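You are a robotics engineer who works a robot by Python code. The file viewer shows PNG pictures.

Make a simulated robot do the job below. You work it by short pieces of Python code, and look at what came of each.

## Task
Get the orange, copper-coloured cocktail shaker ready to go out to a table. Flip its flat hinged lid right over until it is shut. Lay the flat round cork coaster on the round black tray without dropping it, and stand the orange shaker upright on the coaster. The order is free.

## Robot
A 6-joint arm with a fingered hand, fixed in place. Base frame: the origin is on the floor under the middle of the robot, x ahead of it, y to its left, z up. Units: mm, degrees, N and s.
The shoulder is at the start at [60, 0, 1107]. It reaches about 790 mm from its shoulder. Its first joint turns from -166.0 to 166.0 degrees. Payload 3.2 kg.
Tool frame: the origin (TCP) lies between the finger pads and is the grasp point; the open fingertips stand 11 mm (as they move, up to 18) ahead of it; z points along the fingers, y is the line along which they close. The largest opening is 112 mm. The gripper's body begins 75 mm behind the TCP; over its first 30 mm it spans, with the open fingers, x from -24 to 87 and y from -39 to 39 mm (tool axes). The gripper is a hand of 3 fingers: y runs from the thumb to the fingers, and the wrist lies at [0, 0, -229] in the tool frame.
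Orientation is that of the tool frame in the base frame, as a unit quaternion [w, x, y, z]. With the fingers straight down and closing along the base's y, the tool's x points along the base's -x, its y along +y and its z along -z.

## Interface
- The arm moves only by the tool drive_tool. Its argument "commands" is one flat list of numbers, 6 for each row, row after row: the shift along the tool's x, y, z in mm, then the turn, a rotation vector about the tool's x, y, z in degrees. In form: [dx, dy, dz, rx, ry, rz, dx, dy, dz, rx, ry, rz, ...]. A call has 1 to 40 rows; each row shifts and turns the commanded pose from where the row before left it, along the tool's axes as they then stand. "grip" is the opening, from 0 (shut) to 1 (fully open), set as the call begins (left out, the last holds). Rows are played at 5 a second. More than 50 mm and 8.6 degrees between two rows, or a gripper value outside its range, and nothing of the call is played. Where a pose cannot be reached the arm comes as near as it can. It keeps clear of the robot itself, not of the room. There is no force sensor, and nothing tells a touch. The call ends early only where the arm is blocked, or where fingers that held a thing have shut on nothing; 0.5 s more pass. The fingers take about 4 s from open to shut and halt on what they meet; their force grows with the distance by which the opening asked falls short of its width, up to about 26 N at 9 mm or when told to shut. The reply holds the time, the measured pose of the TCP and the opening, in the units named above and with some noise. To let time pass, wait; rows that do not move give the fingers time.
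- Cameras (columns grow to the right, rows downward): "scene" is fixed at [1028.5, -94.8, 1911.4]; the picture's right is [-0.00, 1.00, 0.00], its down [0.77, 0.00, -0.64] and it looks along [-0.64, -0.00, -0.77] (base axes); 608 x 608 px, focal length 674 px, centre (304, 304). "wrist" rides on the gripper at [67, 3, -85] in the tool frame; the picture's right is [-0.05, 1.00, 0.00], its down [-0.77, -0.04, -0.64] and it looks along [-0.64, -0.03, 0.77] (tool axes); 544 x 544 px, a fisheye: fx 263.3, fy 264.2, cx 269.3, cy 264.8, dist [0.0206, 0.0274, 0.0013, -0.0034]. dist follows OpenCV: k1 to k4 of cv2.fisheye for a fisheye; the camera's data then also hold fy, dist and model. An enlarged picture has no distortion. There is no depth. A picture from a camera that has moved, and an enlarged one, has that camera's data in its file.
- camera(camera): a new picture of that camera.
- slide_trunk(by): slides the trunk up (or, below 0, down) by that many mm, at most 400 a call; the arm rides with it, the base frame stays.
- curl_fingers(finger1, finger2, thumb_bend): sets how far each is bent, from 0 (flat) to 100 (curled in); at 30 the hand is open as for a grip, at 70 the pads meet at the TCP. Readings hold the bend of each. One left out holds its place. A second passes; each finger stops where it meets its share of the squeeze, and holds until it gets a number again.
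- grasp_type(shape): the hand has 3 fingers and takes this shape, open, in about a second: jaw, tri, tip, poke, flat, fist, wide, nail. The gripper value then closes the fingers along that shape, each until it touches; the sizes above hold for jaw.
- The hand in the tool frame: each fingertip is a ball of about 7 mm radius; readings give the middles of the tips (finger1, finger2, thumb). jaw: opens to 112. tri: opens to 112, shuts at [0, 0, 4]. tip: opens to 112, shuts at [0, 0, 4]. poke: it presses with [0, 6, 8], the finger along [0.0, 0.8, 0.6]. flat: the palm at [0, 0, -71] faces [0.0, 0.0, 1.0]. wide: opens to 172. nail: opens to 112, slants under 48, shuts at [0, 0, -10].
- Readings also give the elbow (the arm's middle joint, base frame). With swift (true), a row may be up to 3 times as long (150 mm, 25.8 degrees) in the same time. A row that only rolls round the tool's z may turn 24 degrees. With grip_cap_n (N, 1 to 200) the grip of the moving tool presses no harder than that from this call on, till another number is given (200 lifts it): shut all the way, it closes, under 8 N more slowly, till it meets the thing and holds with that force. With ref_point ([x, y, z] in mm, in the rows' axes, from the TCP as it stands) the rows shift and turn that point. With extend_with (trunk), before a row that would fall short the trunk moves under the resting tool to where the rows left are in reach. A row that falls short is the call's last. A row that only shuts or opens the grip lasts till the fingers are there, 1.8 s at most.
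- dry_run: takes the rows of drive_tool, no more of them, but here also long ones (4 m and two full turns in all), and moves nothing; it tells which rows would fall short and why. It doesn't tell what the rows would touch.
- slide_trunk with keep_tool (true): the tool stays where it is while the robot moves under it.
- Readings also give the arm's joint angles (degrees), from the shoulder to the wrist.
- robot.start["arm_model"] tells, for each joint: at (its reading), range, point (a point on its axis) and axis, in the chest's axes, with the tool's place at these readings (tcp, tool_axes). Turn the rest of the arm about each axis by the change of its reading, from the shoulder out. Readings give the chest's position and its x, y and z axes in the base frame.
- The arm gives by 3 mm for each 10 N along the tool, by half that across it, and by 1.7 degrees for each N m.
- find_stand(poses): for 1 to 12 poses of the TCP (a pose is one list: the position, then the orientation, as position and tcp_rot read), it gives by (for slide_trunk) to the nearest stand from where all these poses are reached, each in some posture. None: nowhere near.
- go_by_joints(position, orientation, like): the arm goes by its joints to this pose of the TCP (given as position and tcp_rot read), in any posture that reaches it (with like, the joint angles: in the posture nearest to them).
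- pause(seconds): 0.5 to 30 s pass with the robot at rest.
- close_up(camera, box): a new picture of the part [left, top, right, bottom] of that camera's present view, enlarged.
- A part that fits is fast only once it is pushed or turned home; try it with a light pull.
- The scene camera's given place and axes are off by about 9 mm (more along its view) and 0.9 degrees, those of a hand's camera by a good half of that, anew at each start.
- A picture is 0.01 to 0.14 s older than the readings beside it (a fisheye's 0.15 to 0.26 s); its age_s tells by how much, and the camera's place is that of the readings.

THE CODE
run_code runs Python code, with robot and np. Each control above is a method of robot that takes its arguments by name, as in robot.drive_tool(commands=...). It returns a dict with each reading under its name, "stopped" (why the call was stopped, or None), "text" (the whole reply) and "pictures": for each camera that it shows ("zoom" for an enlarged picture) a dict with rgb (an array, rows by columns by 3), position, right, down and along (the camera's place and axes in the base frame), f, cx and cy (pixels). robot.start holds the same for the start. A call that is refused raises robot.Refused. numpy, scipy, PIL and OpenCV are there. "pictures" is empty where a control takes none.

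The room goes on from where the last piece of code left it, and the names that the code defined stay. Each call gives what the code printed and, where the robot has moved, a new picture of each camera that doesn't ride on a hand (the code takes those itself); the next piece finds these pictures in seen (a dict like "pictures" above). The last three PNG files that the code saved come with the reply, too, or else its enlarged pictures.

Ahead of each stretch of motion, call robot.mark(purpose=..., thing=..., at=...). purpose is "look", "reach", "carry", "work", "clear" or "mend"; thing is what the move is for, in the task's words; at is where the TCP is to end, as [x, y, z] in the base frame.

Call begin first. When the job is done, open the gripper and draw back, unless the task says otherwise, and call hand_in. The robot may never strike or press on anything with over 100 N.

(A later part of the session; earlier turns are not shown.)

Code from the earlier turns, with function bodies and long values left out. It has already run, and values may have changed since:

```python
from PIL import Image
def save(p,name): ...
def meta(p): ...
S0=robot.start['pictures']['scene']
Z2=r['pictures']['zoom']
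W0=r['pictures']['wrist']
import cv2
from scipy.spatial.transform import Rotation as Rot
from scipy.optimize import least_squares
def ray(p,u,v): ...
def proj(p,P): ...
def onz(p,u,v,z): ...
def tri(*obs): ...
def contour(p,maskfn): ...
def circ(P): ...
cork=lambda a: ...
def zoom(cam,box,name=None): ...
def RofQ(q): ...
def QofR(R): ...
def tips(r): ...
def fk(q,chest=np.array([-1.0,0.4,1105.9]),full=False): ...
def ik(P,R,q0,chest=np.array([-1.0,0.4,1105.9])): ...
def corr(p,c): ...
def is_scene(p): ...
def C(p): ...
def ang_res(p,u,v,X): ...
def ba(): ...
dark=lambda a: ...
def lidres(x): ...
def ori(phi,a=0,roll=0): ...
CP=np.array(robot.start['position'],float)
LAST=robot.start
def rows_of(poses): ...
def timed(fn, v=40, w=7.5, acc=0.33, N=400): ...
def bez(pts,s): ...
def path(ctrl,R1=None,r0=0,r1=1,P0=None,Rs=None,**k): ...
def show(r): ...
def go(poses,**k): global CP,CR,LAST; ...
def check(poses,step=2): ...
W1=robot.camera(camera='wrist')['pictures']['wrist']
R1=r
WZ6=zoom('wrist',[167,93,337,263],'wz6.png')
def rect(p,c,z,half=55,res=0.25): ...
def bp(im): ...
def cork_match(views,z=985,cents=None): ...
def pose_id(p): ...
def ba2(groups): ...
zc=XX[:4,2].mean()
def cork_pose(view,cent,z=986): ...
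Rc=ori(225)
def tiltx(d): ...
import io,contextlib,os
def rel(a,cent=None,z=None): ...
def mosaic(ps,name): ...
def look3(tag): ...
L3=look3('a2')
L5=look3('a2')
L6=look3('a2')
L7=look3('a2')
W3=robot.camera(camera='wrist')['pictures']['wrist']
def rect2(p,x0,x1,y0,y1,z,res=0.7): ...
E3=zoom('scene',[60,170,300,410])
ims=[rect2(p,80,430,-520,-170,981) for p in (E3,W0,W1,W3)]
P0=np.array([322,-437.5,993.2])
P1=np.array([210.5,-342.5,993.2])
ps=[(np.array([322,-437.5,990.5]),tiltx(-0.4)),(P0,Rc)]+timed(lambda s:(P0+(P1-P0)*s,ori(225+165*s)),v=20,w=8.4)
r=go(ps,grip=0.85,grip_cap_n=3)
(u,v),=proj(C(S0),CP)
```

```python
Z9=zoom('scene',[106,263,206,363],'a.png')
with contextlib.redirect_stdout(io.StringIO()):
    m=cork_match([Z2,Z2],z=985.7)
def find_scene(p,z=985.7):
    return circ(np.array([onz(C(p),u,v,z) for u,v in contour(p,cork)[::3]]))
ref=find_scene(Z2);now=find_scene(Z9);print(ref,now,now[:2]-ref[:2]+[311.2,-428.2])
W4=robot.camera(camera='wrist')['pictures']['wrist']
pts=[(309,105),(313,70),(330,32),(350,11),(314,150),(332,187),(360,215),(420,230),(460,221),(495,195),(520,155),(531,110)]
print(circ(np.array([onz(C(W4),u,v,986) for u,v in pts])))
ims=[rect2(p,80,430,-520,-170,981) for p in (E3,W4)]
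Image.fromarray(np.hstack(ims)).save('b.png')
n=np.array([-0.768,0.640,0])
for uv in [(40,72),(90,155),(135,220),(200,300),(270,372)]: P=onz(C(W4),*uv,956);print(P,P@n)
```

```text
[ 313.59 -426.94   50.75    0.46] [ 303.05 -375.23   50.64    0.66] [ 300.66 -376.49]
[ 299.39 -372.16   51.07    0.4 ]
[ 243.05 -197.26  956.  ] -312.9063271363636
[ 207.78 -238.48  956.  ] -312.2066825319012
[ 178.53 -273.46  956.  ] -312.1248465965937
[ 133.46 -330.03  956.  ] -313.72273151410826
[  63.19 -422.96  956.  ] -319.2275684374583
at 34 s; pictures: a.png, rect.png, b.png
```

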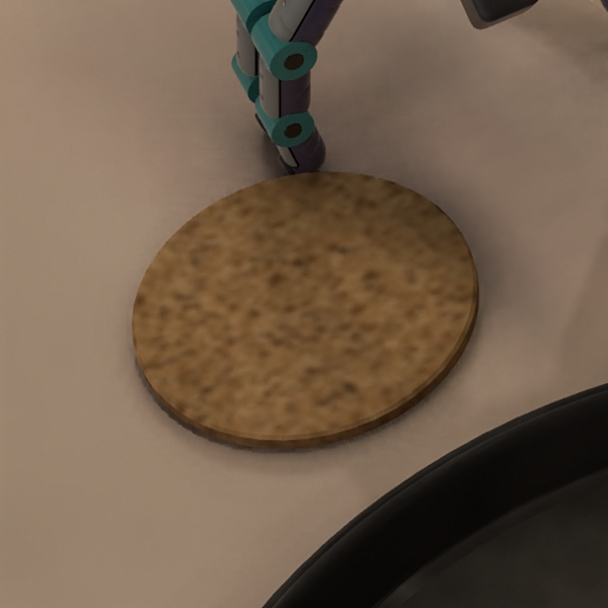

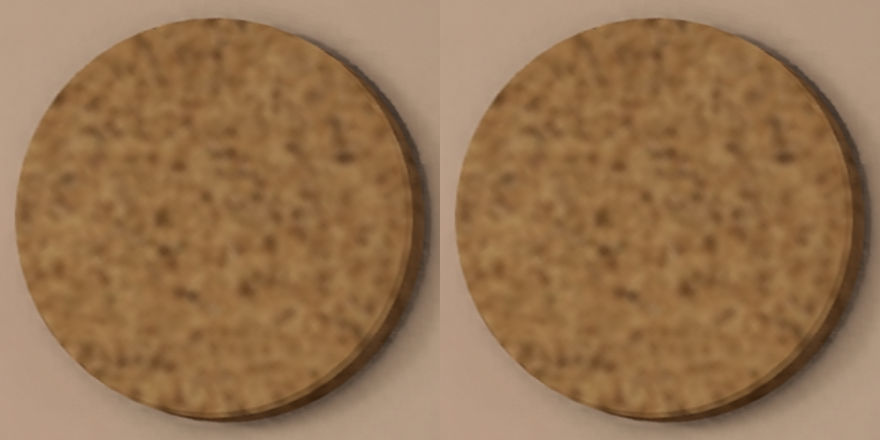

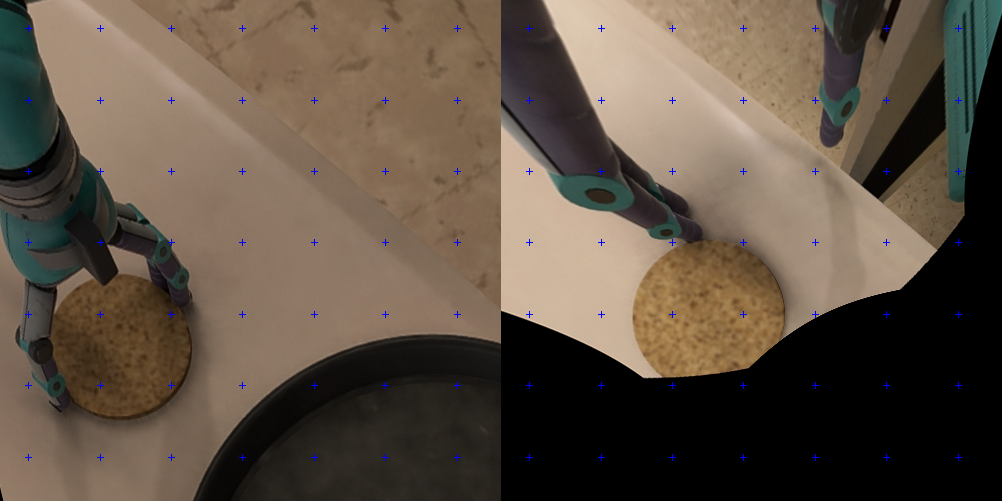

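```python
CP=CP+np.array([-1.0,1.2,0.2])
Re=ori(50.2);c=np.array([300.2,-375.0,0])
Pa=c+[0,0,993.4];Pe=Pa+n*(-378-c@n);print(Pe)
ps=path([CP+[-6,0,32],c+[0,0,1025],c+[0,0,1022],Pa],Re,r0=0.12,r1=0.75,v=30)
robot.mark(purpose='mend',thing='cork coaster',at=list(map(float,Pa)))
for P,R in ps: print(P)
r=go(ps,grip=1)
def rel(a,verbose=True):
    # pose of the coaster's top from its texture, any yaw
    P=np.array(LAST['position']);ca=C(a);best=None
    ref=bp(rect(C(WZ6),[311.41,-427.71],zc));z=P[2]-5
    im=bp(rect(ca,P[:2],z,half=70))
    for ang in range(0,360,2):
        M=cv2.getRotationMatrix2D((220,220),-ang,1);t=cv2.warpAffine(ref,M,(440,440))[120:320,120:320]
        _,mx,_,loc=cv2.minMaxLoc(cv2.matchTemplate(im,t,cv2.TM_CCOEFF_NORMED))
        if best is None or mx>best[0]: best=(mx,ang,loc)
    X=np.array([P[0]-70+(best[2][0]+100)*.25,P[1]-70+(best[2][1]+100)*.25,z]);R=Rot.from_euler('z',best[1],degrees=True)
    g=np.arange(-55,55,.25);GX,GY=np.meshgrid(g,g);G=np.c_[GX.ravel(),GY.ravel(),0*GX.ravel()];mask=(np.hypot(GX,GY)<41).astype(np.uint8)
    Pp=np.array([[220+150*np.cos(t),220+150*np.sin(t)] for t in np.arange(8)*np.pi/4]+[[220,220]]);L=np.c_[Pp*.25-55,np.zeros(9)]
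    for it in range(4):
        uv=proj(ca,R.apply(G)+X).astype(np.float32)
        im=bp(cv2.remap(np.asarray(a['rgb']).astype(np.uint8),uv[:,0].reshape(GX.shape),uv[:,1].reshape(GX.shape),cv2.INTER_LINEAR))
        rho,H=cv2.findTransformECC(ref,im,np.eye(3,dtype=np.float32),cv2.MOTION_HOMOGRAPHY,(3,100,1e-6),mask,1)
        Q=cv2.perspectiveTransform(Pp[None],H.astype(float))[0];obs=proj(ca,R.apply(np.c_[Q*.25-55,np.zeros(9)])+X)
        s=least_squares(lambda x:(proj(ca,(Rot.from_rotvec(x[3:]/50)*R).apply(L)+X+x[:3])-obs).ravel(),np.zeros(6))
        X=X+s.x[:3];R=Rot.from_rotvec(s.x[3:]/50)*R
    B=np.stack([a['right'],a['down'],a['along']],1);Bt=RofQ(R1['tcp_rot']).T@np.stack([W1['right'],W1['down'],W1['along']],1);Rt=B@Bt.T
    t=Rt.T@(X-a['position'])+[67,3,-85];nn=Rt.T@R.apply([0,0,1])
    print('rho %.3f'%rho,'coaster',X,'tilt',np.degrees(R.apply([0,0,1]))[:2],'in tool',t,'normal',np.degrees(nn)[:2],'z at thumb %.2f fingers %.2f'%(t[2]-49*nn[1],t[2]+49*nn[1]))
    return X,R,t
L9=look3('a2');_=rel(L9[0])
save(robot.camera(camera='wrist')['pictures']['wrist'],'w.png')
```

```text
[ 229.12 -315.77  993.4 ]
[ 209.67 -341.73  999.06]
[ 218.07 -345.32 1009.17]
[ 237.42 -352.6  1016.81]
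[ 259.53 -360.6  1020.15]
[ 278.91 -367.51 1019.79]
[ 296.57 -373.73 1012.26]
[ 300.14 -374.98  999.14]
[ 300.2 -375.   993.4]
{'t': 36.3, 'stopped': None, 'position': [300.0, -376.4, 994.3], 'tcp_rot': [-0.004, 0.906, 0.424, -0.001], 'width': 112.1, 'bend': [30.0, 30.0, 29.0], 'fingertips': [[10.1, 63.2, 4.4], [-10.3, 63.0, 3.5], [0.2, -63.8, 4.4]], 'joint angles': [57.4, 36.7, 0.0, 83.3, -19.7, 71.0, -37.1], 'chest position': [-0.8, 0.5, 1106.8]}
err [-0.2 -1.4  0.9] [ 0.37  0.3  -0.04]
rho 0.968 coaster [ 299.84 -373.67  986.12] tilt [-0.08  0.08] in tool [ 1.45 -0.19  7.2 ] normal [ 0.1  -0.52] z at thumb 7.64 fingers 6.76
at 36 s; pictures: scene, a2.png, w.png
```

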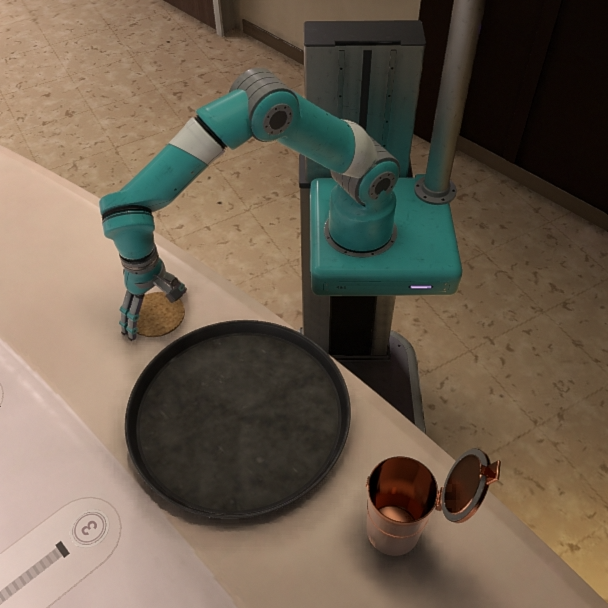

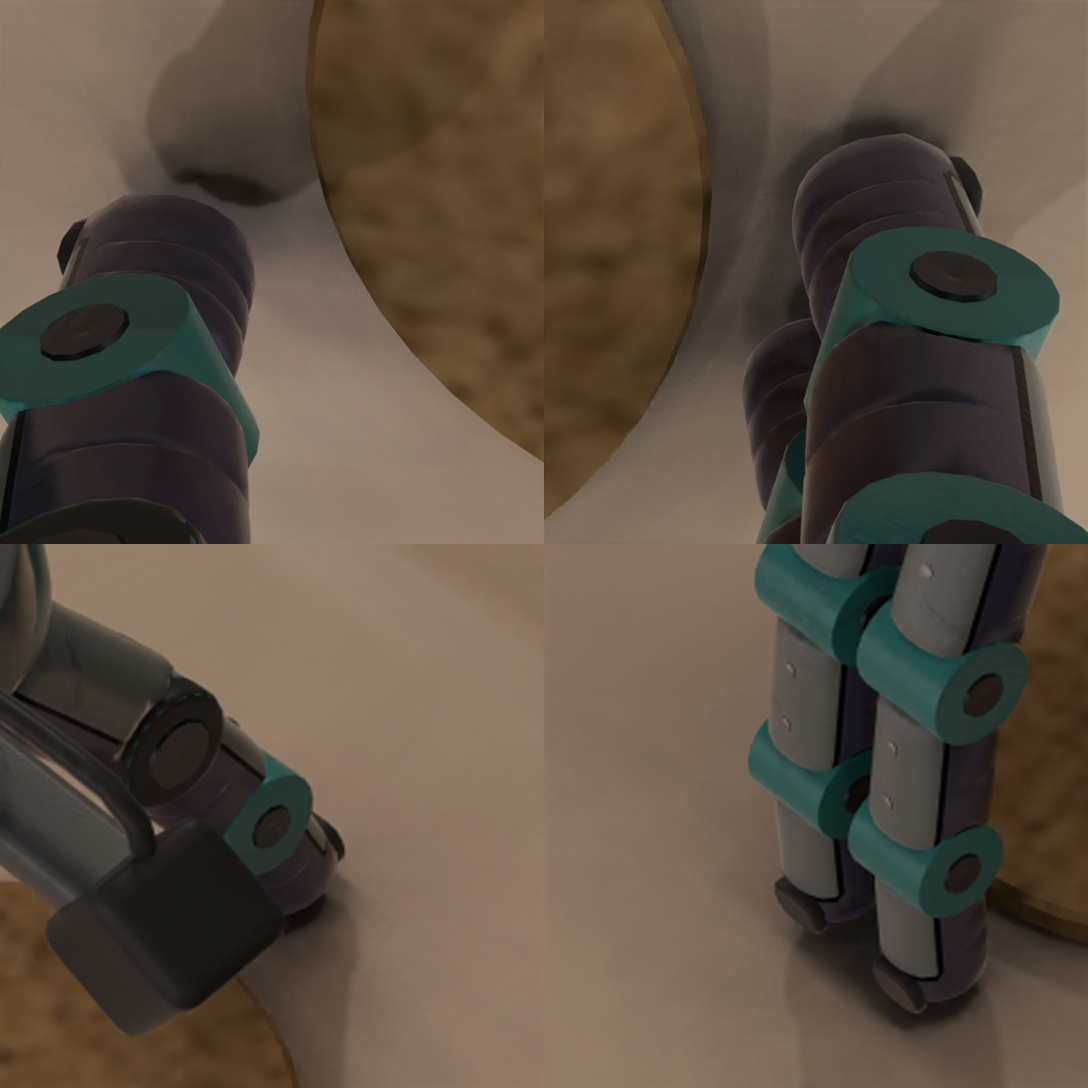

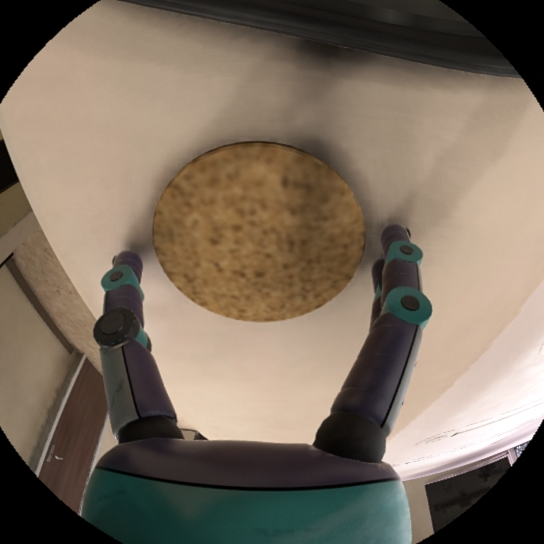

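```python
keep=LAST
for nm,g,P in (('L3',L3[0],[323,-437,992.7]),('L5',L5[0],[321.2,-436.5,992.8]),('L6',L6[0],[321.1,-437.3,996]),('L7',L7[0],[321,-437,992.7])):
    LAST={'position':P};print(nm,end=' ');rel(g)
LAST=keep
xa=Re[:,0]
Pe=Pe+xa*1.3;Pe[2]=992.8
robot.mark(purpose='work',thing='cork coaster',at=list(map(float,Pe)))
r=go(path([Pa+xa*1.3+n*8+[0,0,-0.7],Pe],v=12,acc=0.3))
L10=look3('a2');X,_,_=rel(L10[0]);print(X@n)
save(robot.camera(camera='wrist')['pictures']['wrist'],'w.png')
```

```text
L3 rho 0.970 coaster [ 322.76 -437.01  988.85] tilt [ 0.25 -0.07] in tool [-0.06 -0.83  4.18] normal [-0.09  0.02] z at thumb 4.16 fingers 4.20
L5 rho 0.970 coaster [ 322.38 -436.    988.87] tilt [ 0.19 -0.05] in tool [ 0.09 -0.71  4.89] normal [-0.08  0.02] z at thumb 4.88 fingers 4.91
L6 rho 0.974 coaster [ 323.32 -436.28  990.1 ] tilt [ 1.49 -1.57] in tool [-0.22 -1.86  7.07] normal [ 0.13 -2.01] z at thumb 8.78 fingers 5.35
L7 rho 0.970 coaster [ 322.8  -436.02  988.48] tilt [ 0.15 -0.17] in tool [-0.39 -1.44  3.96] normal [0.11 0.2 ] z at thumb 3.79 fingers 4.13
{'t': 38.9, 'stopped': None, 'position': [229.4, -315.3, 992.9], 'tcp_rot': [-0.001, 0.906, 0.424, -0.001], 'width': 112.1, 'bend': [30.0, 30.0, 29.0], 'fingertips': [[10.1, 63.2, 4.4], [-10.3, 63.0, 3.5], [0.2, -63.8, 4.4]], 'joint angles': [61.7, 21.5, 0.0, 110.1, -15.1, 56.6, -36.9], 'chest position': [-0.8, 0.5, 1106.8]}
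err [-0.55 -0.53  0.1 ] [ 0.06  0.15 -0.04]
rho 0.969 coaster [ 234.2  -317.06  987.93] tilt [ 0.06 -0.08] in tool [1.57 6.76 4.44] normal [ 0.06 -0.17] z at thumb 4.58 fingers 4.29
-382.7807706483664
at 39 s; pictures: scene, a2.png, w.png
```

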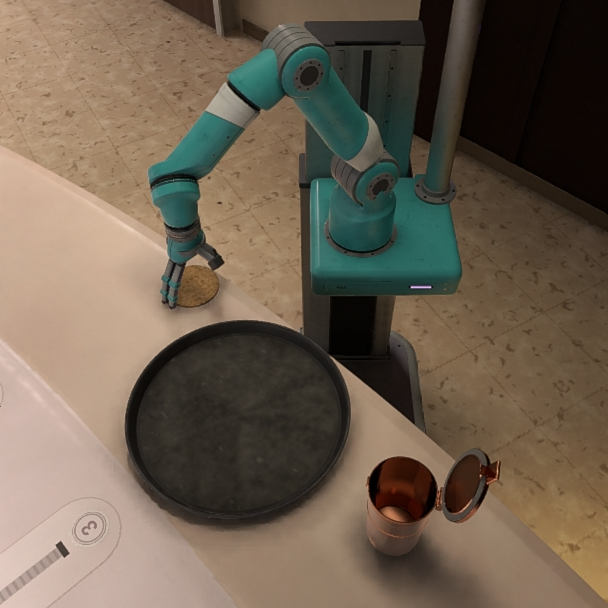

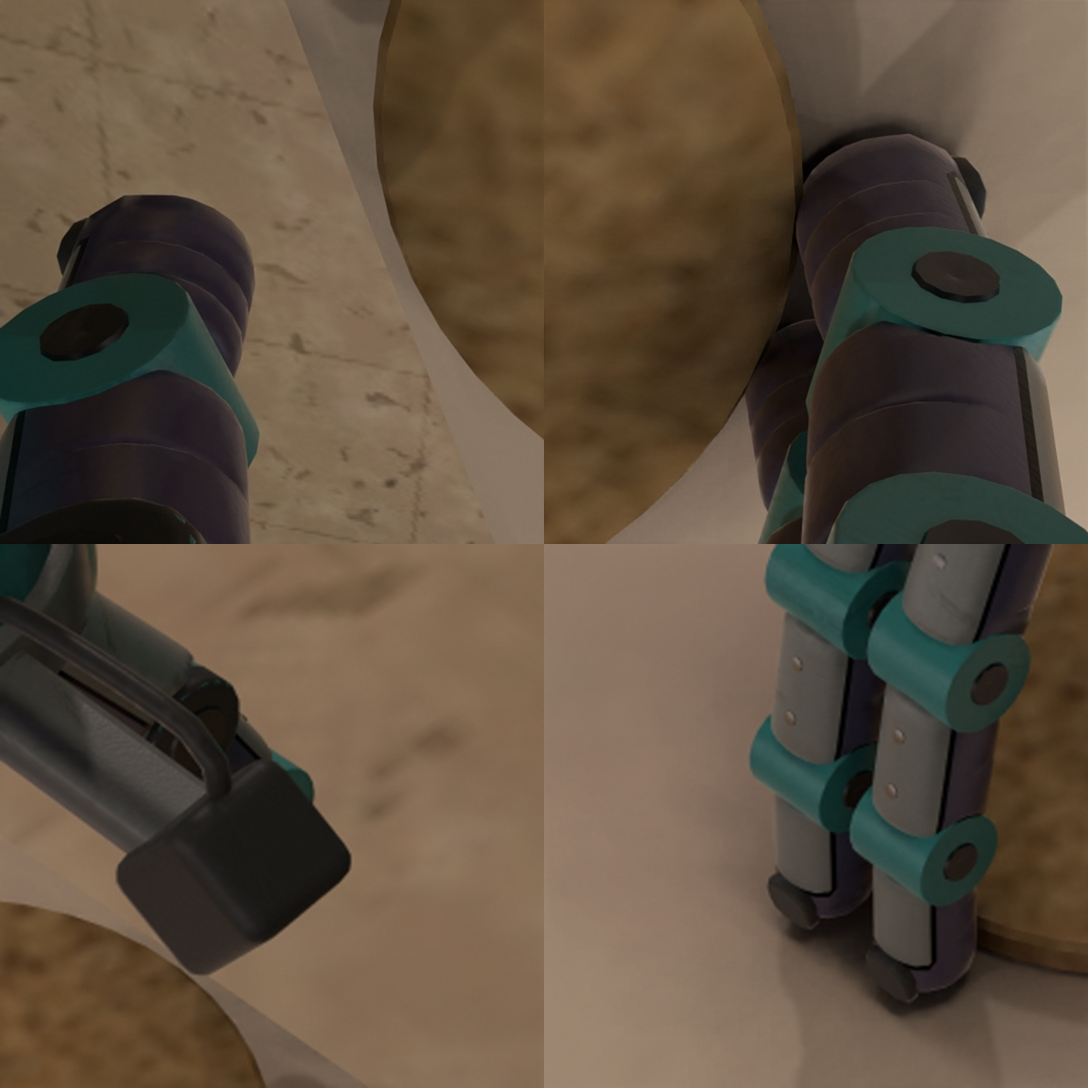

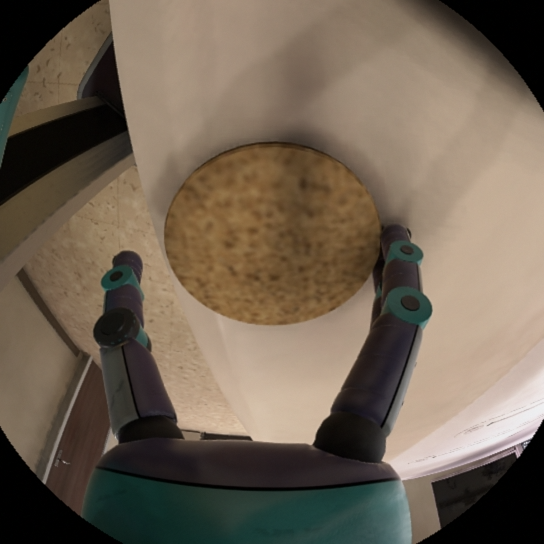

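```python
robot.mark(purpose='reach',thing='cork coaster',at=list(map(float,CP+[0,0,-2])))
FT=np.array([0,55,4.6]);piv=CP+Re@FT+[0,0,0.4]+xa*1.2
def tp(d,dz=0):
    R=Re@Rot.from_euler('x',d,degrees=True).as_matrix();return (piv+[0,0,dz]-R@FT,R)
r=go([tp(0.3),tp(0.6)]+[tp(0.6)]*10,grip=0.8,grip_cap_n=3)
L11=look3('a1');X,_,t=rel(L11[0]);print(X@n)
if 94<r['width']<99 and abs(t[0])<3:
    r=go([tp(d) for d in (0.2,-0.3,-0.8,-1.3)])
    L12=look3('a2');X,_,t=rel(L12[0]);print(X@n)
```

```text
{'t': 41.3, 'stopped': None, 'position': [232.0, -313.3, 993.8], 'tcp_rot': [-0.007, 0.906, 0.423, -0.003], 'width': 96.4, 'bend': [36.0, 36.0, 36.0], 'fingertips': [[9.6, 54.0, 5.4], [-10.3, 55.3, 5.0], [0.2, -54.1, 3.6]], 'joint angles': [61.3, 21.8, 0.0, 109.2, -15.8, 58.1, -36.8], 'chest position': [-0.8, 0.6, 1106.8]}
err [1.24 0.58 0.02] [ 0.2   0.19 -0.15]
rho 0.971 coaster [ 229.86 -312.81  987.73] tilt [-0.63  0.5 ] in tool [-0.51 -0.75  5.52] normal [ 0.16 -1.67] z at thumb 6.95 fingers 4.09
-376.7361794097624
{'t': 42.4, 'stopped': None, 'position': [230.9, -314.5, 992.8], 'tcp_rot': [0.007, 0.906, 0.424, 0.003], 'width': 96.3, 'bend': [36.0, 36.0, 36.0], 'fingertips': [[9.6, 54.0, 5.4], [-10.3, 55.3, 5.0], [-0.4, -55.1, 4.3]], 'joint angles': [61.6, 20.9, 0.0, 111.1, -14.3, 55.0, -36.5], 'chest position': [-0.9, 0.7, 1106.9]}
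err [ 0.25 -0.71  0.85] [ 0.25  0.35 -0.04]
rho 0.969 coaster [ 229.23 -313.85  988.65] tilt [-1.97  1.79] in tool [-0.52 -1.05  4.47] normal [ 0.03 -1.79] z at thumb 6.00 fingers 2.94
-376.91325813275415
at 42 s; pictures: scene, a1.png, a2.png
```

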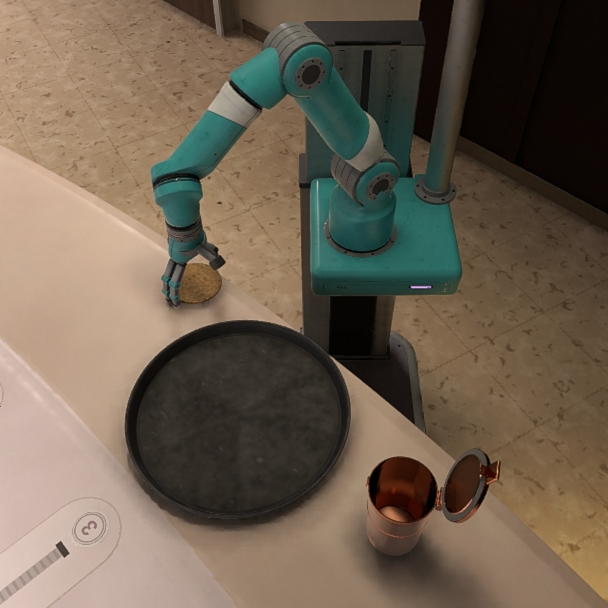

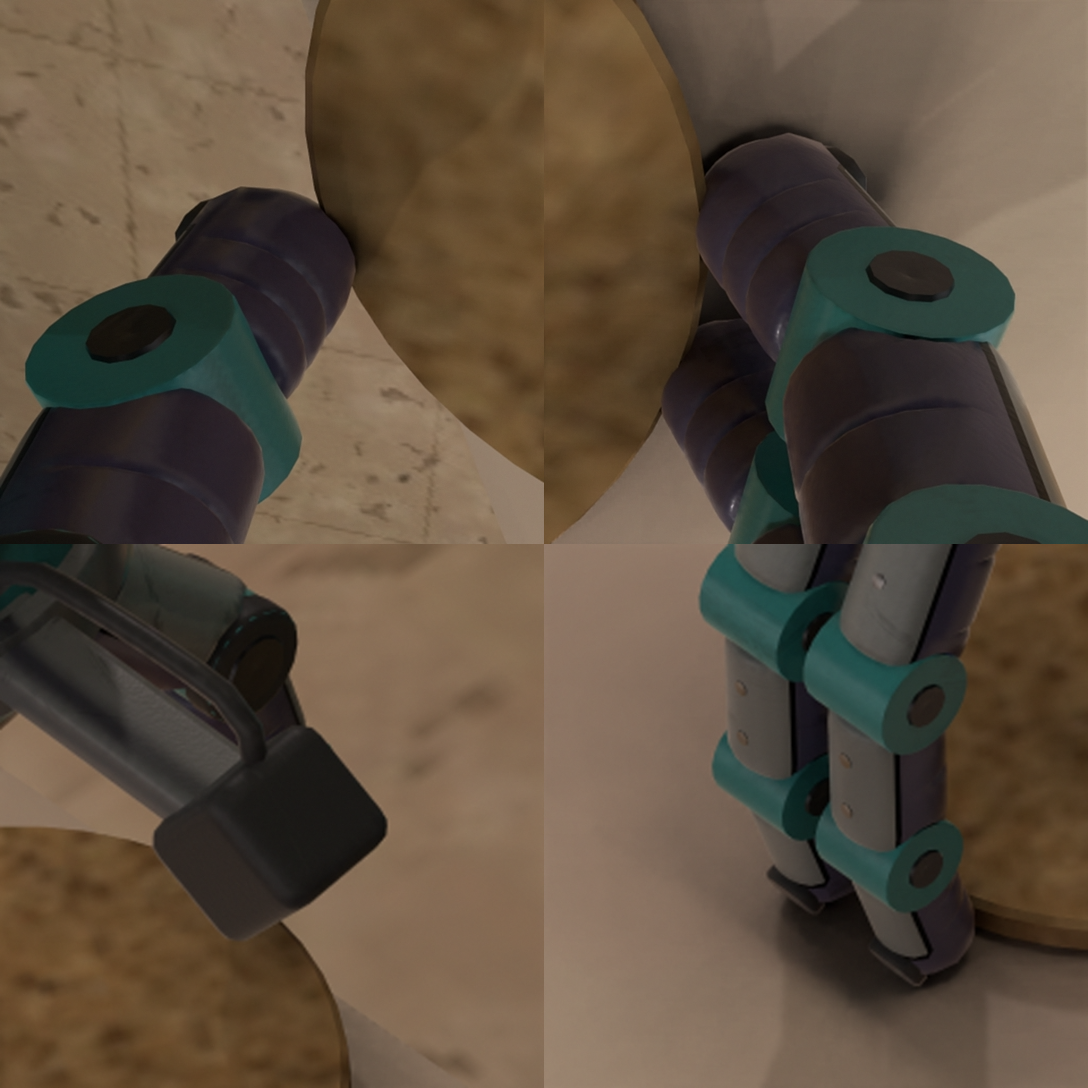

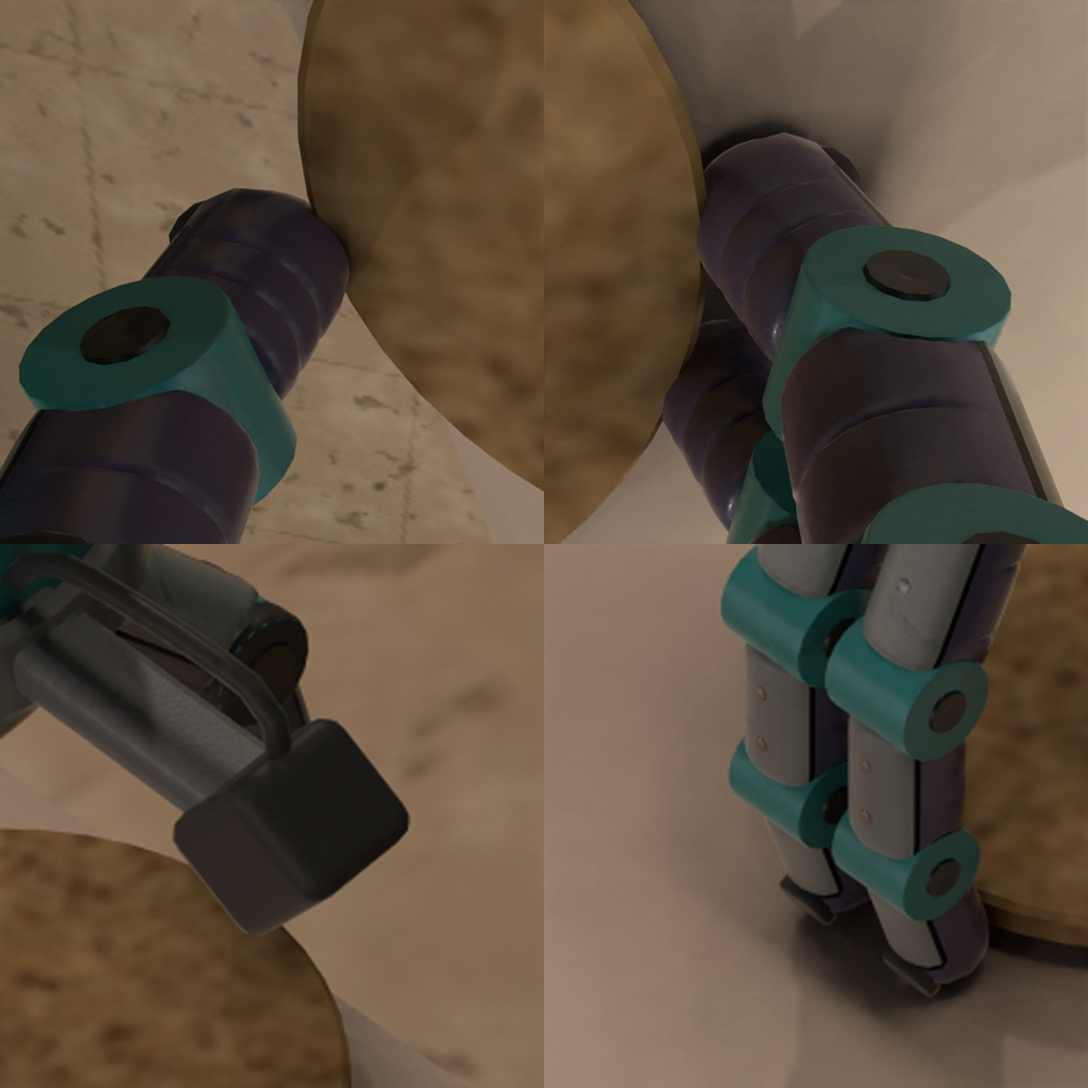

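```python
piv0=piv.copy();ps=[]
for s,d in ((2.5,-1.3),(6,-1.5),(9.5,-1.9),(12,-2.4),(12,-2.9),(12,-3.2)):
    piv=piv0-n*s;ps.append(tp(d))
r=go(ps)
L13=look3('a2');X,_,t=rel(L13[0]);print(X@n)
```

```text
{'t': 44.1, 'stopped': 'stopped in row 6: the held thing left the tool; the commanded pose is now the measured one', 'position': [239.8, -321.3, 990.9], 'tcp_rot': [0.025, 0.906, 0.423, 0.012], 'width': 88.3, 'bend': [39.0, 38.0, 38.0], 'fingertips': [[10.3, 50.7, 4.0], [-10.0, 51.2, 4.2], [-0.5, -53.0, 2.6]], 'joint angles': [61.4, 21.6, 0.0, 110.8, -12.1, 52.1, -36.3], 'chest position': [-0.9, 0.6, 1106.8]}
err [-0.    0.12  0.78] [ 0.04 -0.   -0.14]
t: 44.1
position: [239.8, -321.3, 990.9]
tcp_rot: [0.025, 0.906, 0.423, 0.012]
width: 88.3
shape: jaw
bend: [39.0, 38.0, 38.0]
fingertips: [[10.3, 50.7, 4.0], [-10.0, 51.2, 4.2], [-0.5, -53.0, 2.6]]
joint angles: [61.4, 21.6, 0.0, 110.8, -12.1, 52.1, -36.3]
elbow: [127.6, -123.6, 1369.8]
joints allow a turn about the tool's z of: [210.0, -130.0]
trunk travel left (down, up): [-590.0, 0.0]
chest position: [-0.9, 0.6, 1106.8]
chest axes: [[1.0, 0.0, 0.0001], [0.0, 1.0, 0.0], [-0.0001, 0.0, 1.0]]
stopped in row 6: the held thing left the tool; the commanded pose is now the measured one
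rho 0.178 coaster [ 233.6  -315.97  988.36] tilt [-7.69  4.02] in tool [ 0.7  -6.56  1.31] normal [-1.93 -5.37] z at thumb 5.90 fingers -3.29
-381.6286593992542
at 44 s; pictures: scene, a2.png
```

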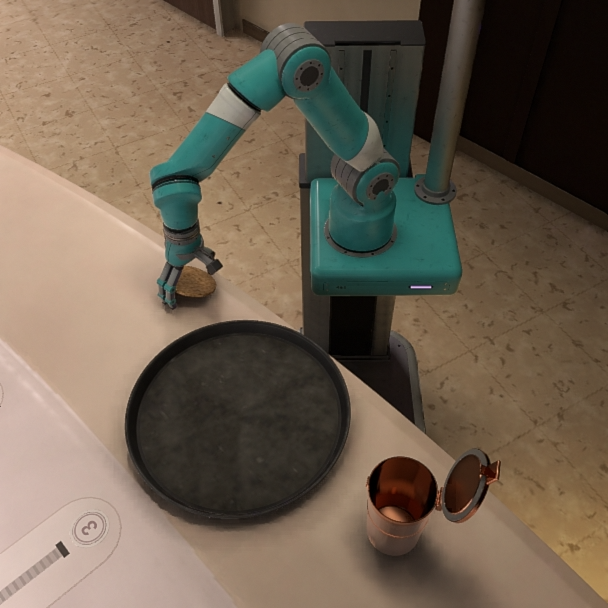

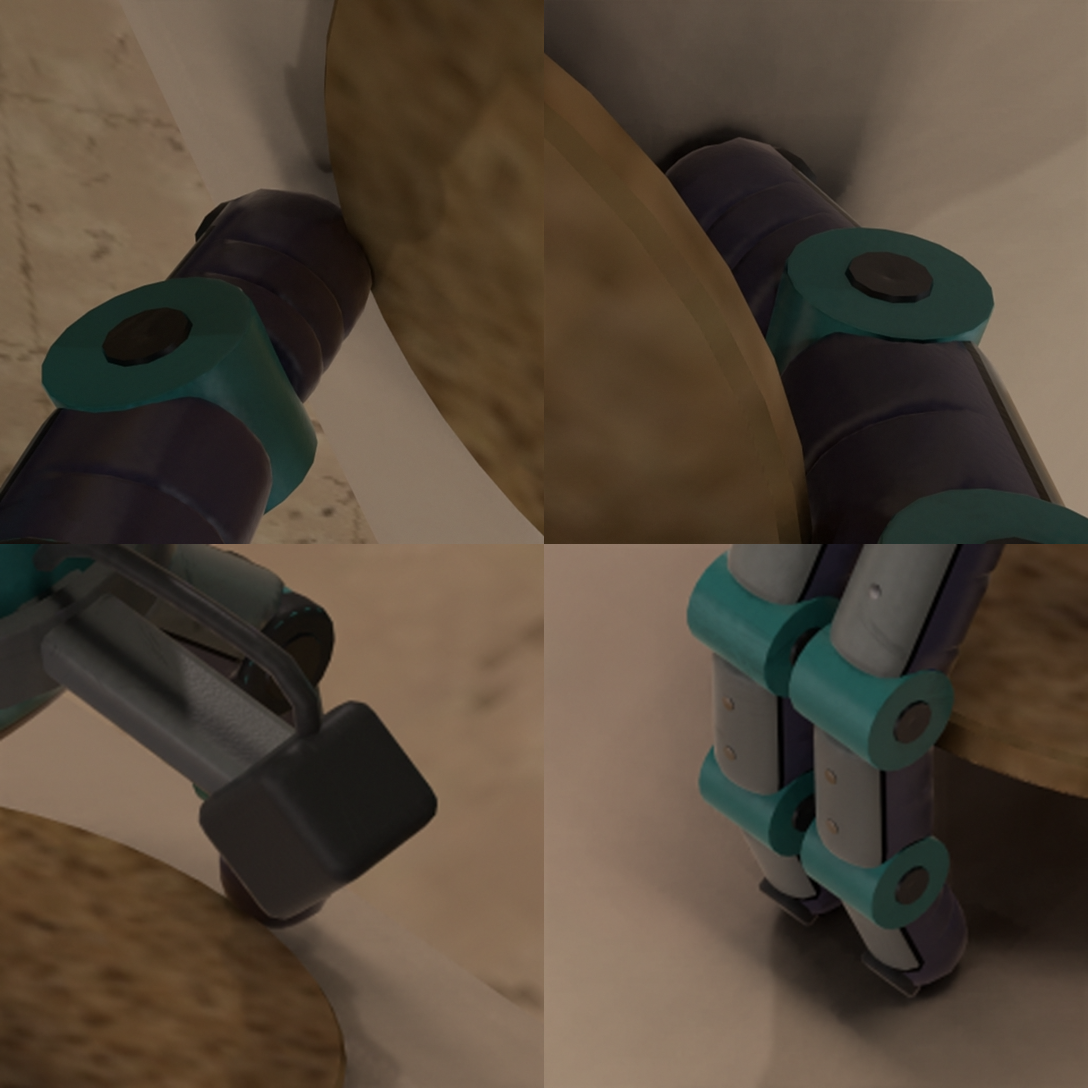

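```python
CP=np.array(LAST['position'],float);CR=RofQ(LAST['tcp_rot'])
W5=robot.camera(camera='wrist')['pictures']['wrist'];save(W5,'w.png')
V1=zoom('wrist',[140,130,410,400],'a.png')
V2=zoom('scene',[150,245,225,320],'b.png')
```

```text
at 44 s; pictures: w.png, a.png, b.png
```

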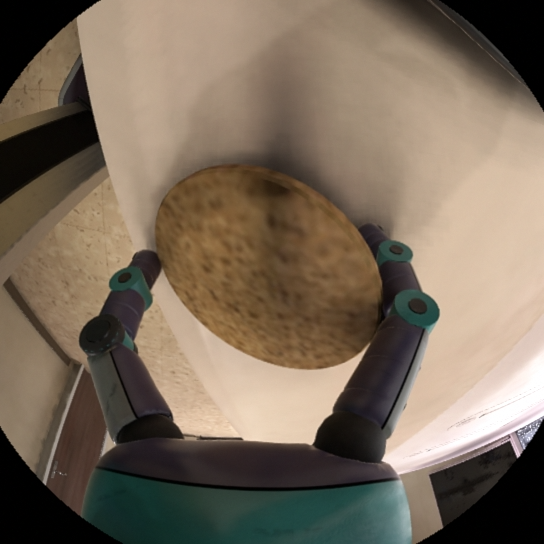

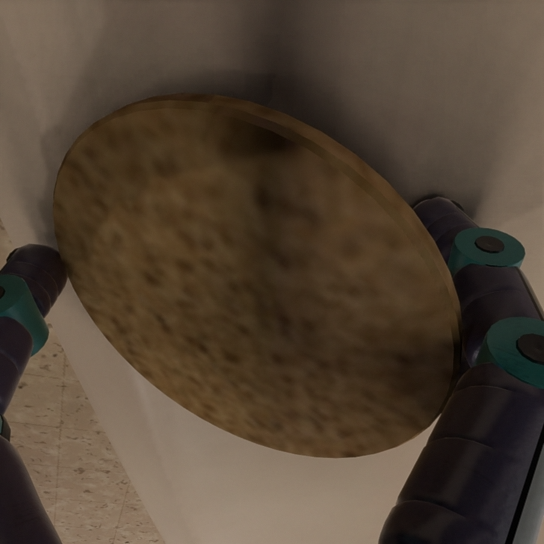

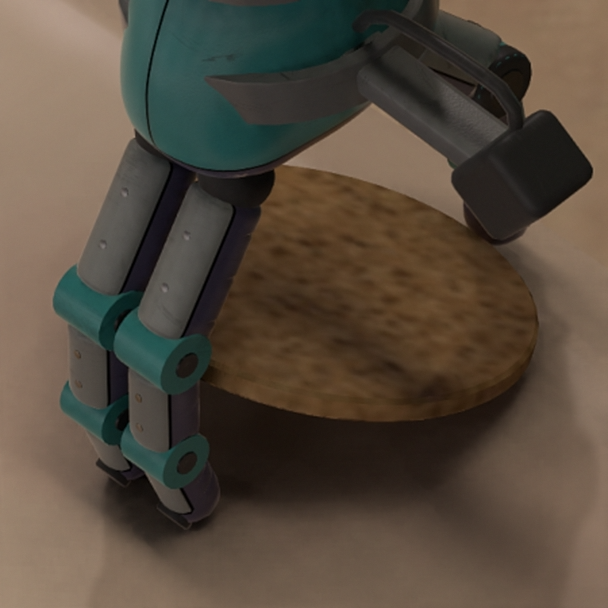

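```python
REF=bp(rect(C(WZ6),[311.41,-427.71],zc))
def warp(a,X,R,half=55):
    g=np.arange(-half,half,.25);GX,GY=np.meshgrid(g,g);uv=proj(C(a),R.apply(np.c_[GX.ravel(),GY.ravel(),0*GX.ravel()])+X).astype(np.float32)
    return bp(cv2.remap(np.asarray(a['rgb']).astype(np.uint8),uv[:,0].reshape(GX.shape),uv[:,1].reshape(GX.shape),cv2.INTER_LINEAR))
def toolframe(a):
    B=np.stack([a['right'],a['down'],a['along']],1);Bt=RofQ(R1['tcp_rot']).T@np.stack([W1['right'],W1['down'],W1['along']],1);Rt=B@Bt.T
    return np.array(a['position'])-Rt@np.array([67,3,-85.]),Rt
def rel2(a,t0,tilt0):
    Pt,Rt=toolframe(a);X=Pt+Rt@np.array(t0,float);R=Rot.from_matrix(Rt)*Rot.from_euler('x',180-tilt0,degrees=True);ca=C(a);best=None
    im=warp(a,X,R,70)
    for ang in range(0,360,2):
        M=cv2.getRotationMatrix2D((220,220),-ang,1);t=cv2.warpAffine(REF,M,(440,440))[130:310,130:310]
        _,mx,_,loc=cv2.minMaxLoc(cv2.matchTemplate(im,t,cv2.TM_CCOEFF_NORMED))
        if best is None or mx>best[0]: best=(mx,ang,loc)
    X=X+R.apply([-70+(best[2][0]+90)*.25,-70+(best[2][1]+90)*.25,0]);R=R*Rot.from_euler('z',best[1],degrees=True)
    g=np.arange(-55,55,.25);GX,GY=np.meshgrid(g,g);mask=(np.hypot(GX,GY)<41).astype(np.uint8)
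    Pp=np.array([[220+150*np.cos(t),220+150*np.sin(t)] for t in np.arange(8)*np.pi/4]+[[220,220]]);L=np.c_[Pp*.25-55,np.zeros(9)]
    for it in range(4):
        rho,H=cv2.findTransformECC(REF,warp(a,X,R),np.eye(3,dtype=np.float32),cv2.MOTION_HOMOGRAPHY,(3,100,1e-6),mask,1)
        Q=cv2.perspectiveTransform(Pp[None],H.astype(float))[0];obs=proj(ca,R.apply(np.c_[Q*.25-55,np.zeros(9)])+X)
        s=least_squares(lambda x:(proj(ca,(Rot.from_rotvec(x[3:]/50)*R).apply(L)+X+x[:3])-obs).ravel(),np.zeros(6))
        X=X+s.x[:3];R=Rot.from_rotvec(s.x[3:]/50)*R
    t=Rt.T@(X-Pt);N=R.apply([0,0,1]);nn=Rt.T@N;e=np.cross([1,0,0],nn);e/=np.linalg.norm(e)
    print('rho %.3f'%rho,'coaster',X,'world tilt %.1f'%np.degrees(np.arccos(N[2])),'in tool',t,'normal',np.degrees(np.arcsin(nn[:2])),'top edge thumb',(t-49.3*e)[1:],'fingers',(t+49.3*e)[1:])
    print('  world top edges',X-49.3*Rt@e,X+49.3*Rt@e)
    return X,R,t
X,Rq,t=rel2(V1,[0,-1,-15],22);print(X@n)
print(rel2(L12[0],[0,-1,4.5],2)[0]@n)
_=zoom('wrist',[115,225,205,315],'a.png');_=zoom('wrist',[335,255,425,345],'b.png')
```

```text
rho 0.947 coaster [ 235.27 -318.67 1005.87] world tilt 28.2 in tool [ -0.32  -2.76 -15.98] normal [  0.52 -25.04] top edge thumb [-47.42   4.88] fingers [ 41.91 -36.85]
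  world top edges [ 201.96 -290.76  982.59] [ 268.58 -346.58 1029.15]
-384.63941135282096
rho 0.969 coaster [ 229.23 -313.85  988.65] world tilt 2.7 in tool [-0.52 -1.04  4.5 ] normal [ 0.03 -1.79] top edge thumb [-50.32   6.04] fingers [48.23  2.96]
  world top edges [ 191.4  -282.32  986.36] [ 267.07 -345.37  990.94]
-376.9132348369793
at 44 s; pictures: a.png, b.png
```

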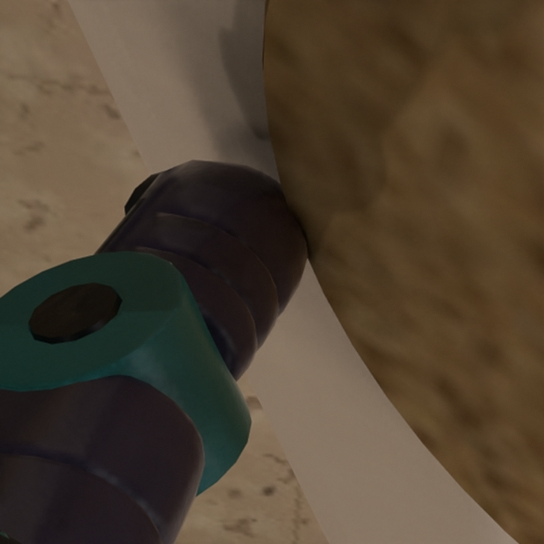

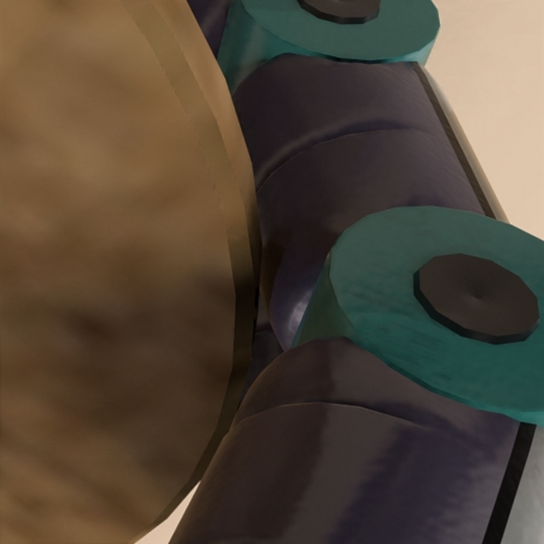

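```python
robot.mark(purpose='mend',thing='cork coaster',at=list(map(float,CP)))
r=go([(CP,CR)]*3,grip=0.93)
L14=look3('a2');save(robot.camera(camera='wrist')['pictures']['wrist'],'w.png')
X,_,t=rel2(L14[0],[0,-1,2],-3);print(X@n)
```

```text
{'t': 45.6, 'stopped': None, 'position': [239.9, -321.5, 990.7], 'tcp_rot': [0.025, 0.906, 0.423, 0.011], 'width': 102.1, 'bend': [33.0, 33.0, 34.0], 'fingertips': [[10.6, 59.3, 4.3], [-9.9, 59.2, 4.3], [-0.4, -60.4, 2.7]], 'joint angles': [61.4, 21.6, 0.0, 110.8, -12.1, 52.0, -36.3], 'chest position': [-0.9, 0.6, 1106.8]}
err [ 0.1 -0.2 -0.2] [-0.05  0.1  -0.  ]
rho 0.966 coaster [ 238.27 -320.19  987.9 ] world tilt 0.1 in tool [ 0.54 -0.42  2.03] normal [-0.02  3.18] top edge thumb [-49.65  -0.7 ] fingers [48.8   4.77]
  world top edges [ 200.5  -288.51  987.91] [ 276.04 -351.87  987.89]
-387.91294997052927
at 46 s; pictures: scene, a2.png, w.png
```

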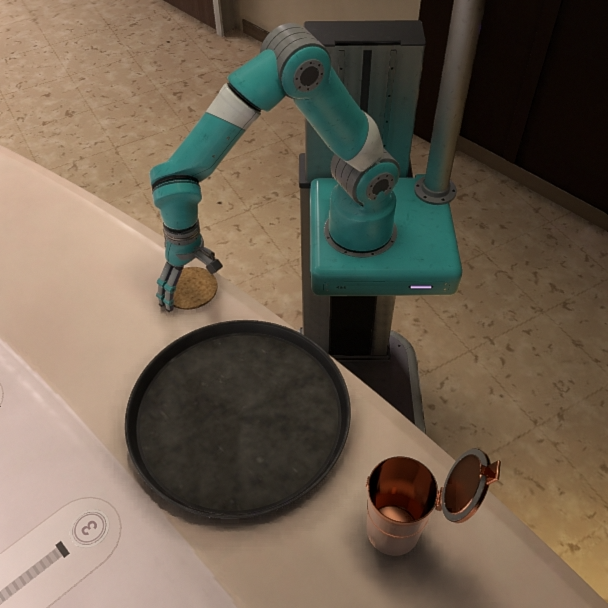

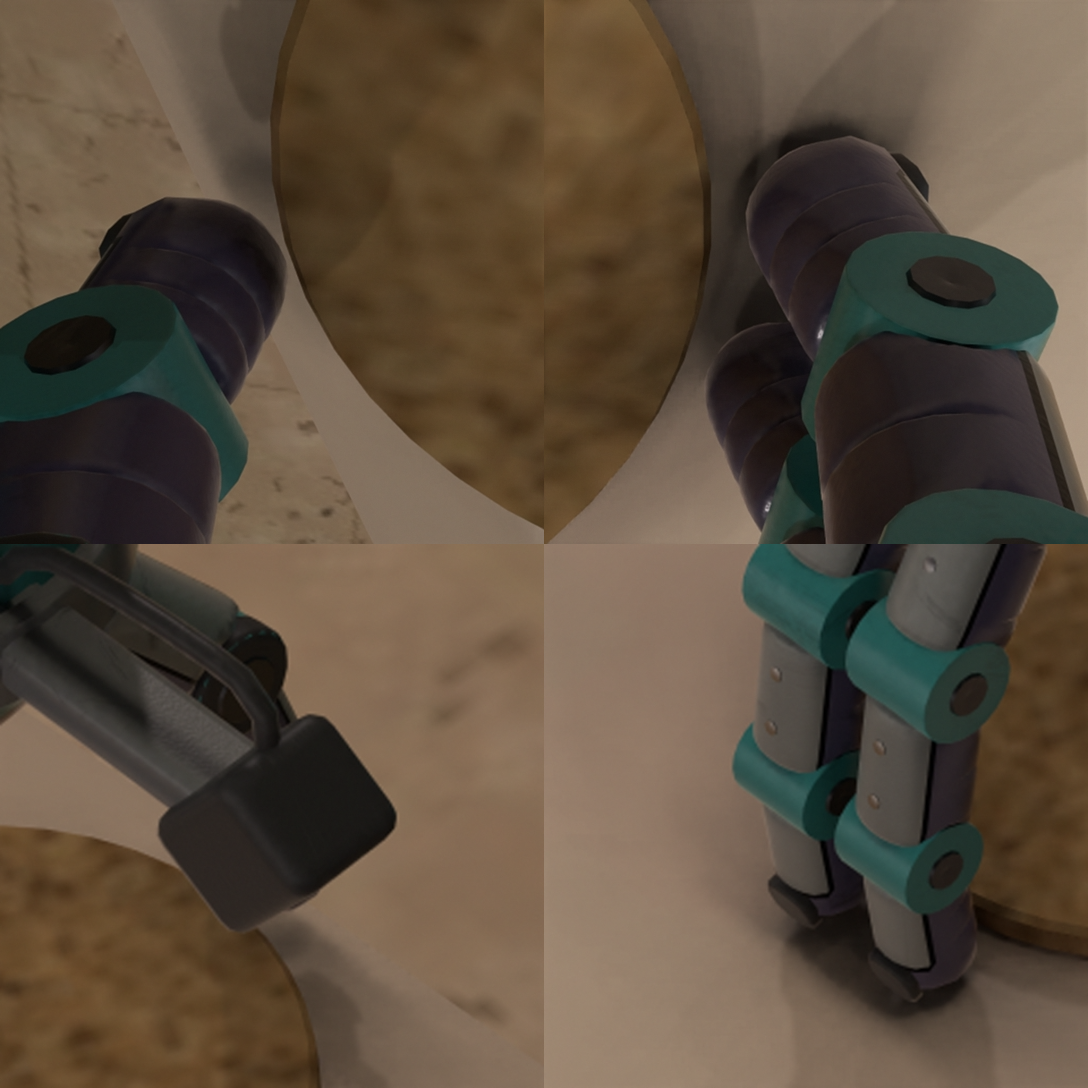

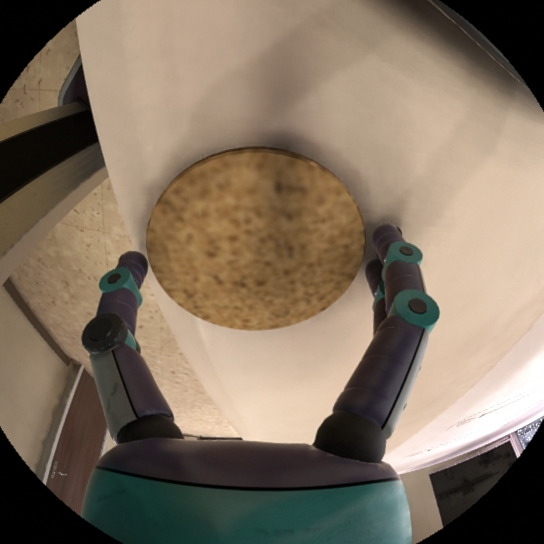

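```python
robot.mark(purpose='reach',thing='cork coaster',at=list(map(float,CP)))
piv=CP+CR@FT;Rb=CR.copy()
def tq(d,dz=0):
    R=Rb@Rot.from_euler('x',d,degrees=True).as_matrix();return (piv+[0,0,dz]-R@FT,R)
r=go([tq(0.7,-0.2)]*7,grip=0.8,grip_cap_n=2.5)
L15=look3('a2');X,_,t=rel2(L15[0],[0,-1,2],-3)
```

```text
{'t': 47.1, 'stopped': None, 'position': [239.2, -321.3, 990.8], 'tcp_rot': [0.021, 0.906, 0.423, 0.01], 'width': 95.2, 'bend': [36.0, 36.0, 36.0], 'fingertips': [[10.4, 53.3, 5.0], [-9.5, 53.7, 4.2], [0.0, -55.3, 3.8]], 'joint angles': [61.3, 21.8, 0.0, 110.1, -12.8, 53.3, -36.4], 'chest position': [-0.9, 0.6, 1106.8]}
err [-0.62  0.02 -0.57] [-0.13 -0.14 -0.  ]
rho 0.968 coaster [ 239.49 -320.2   987.83] world tilt 0.1 in tool [ 0.35 -0.43  3.25] normal [0.08 2.73] top edge thumb [-49.67   0.9 ] fingers [48.81  5.59]
  world top edges [ 201.7  -288.54  987.94] [ 277.28 -351.85  987.73]
at 47 s; pictures: scene, a2.png
```

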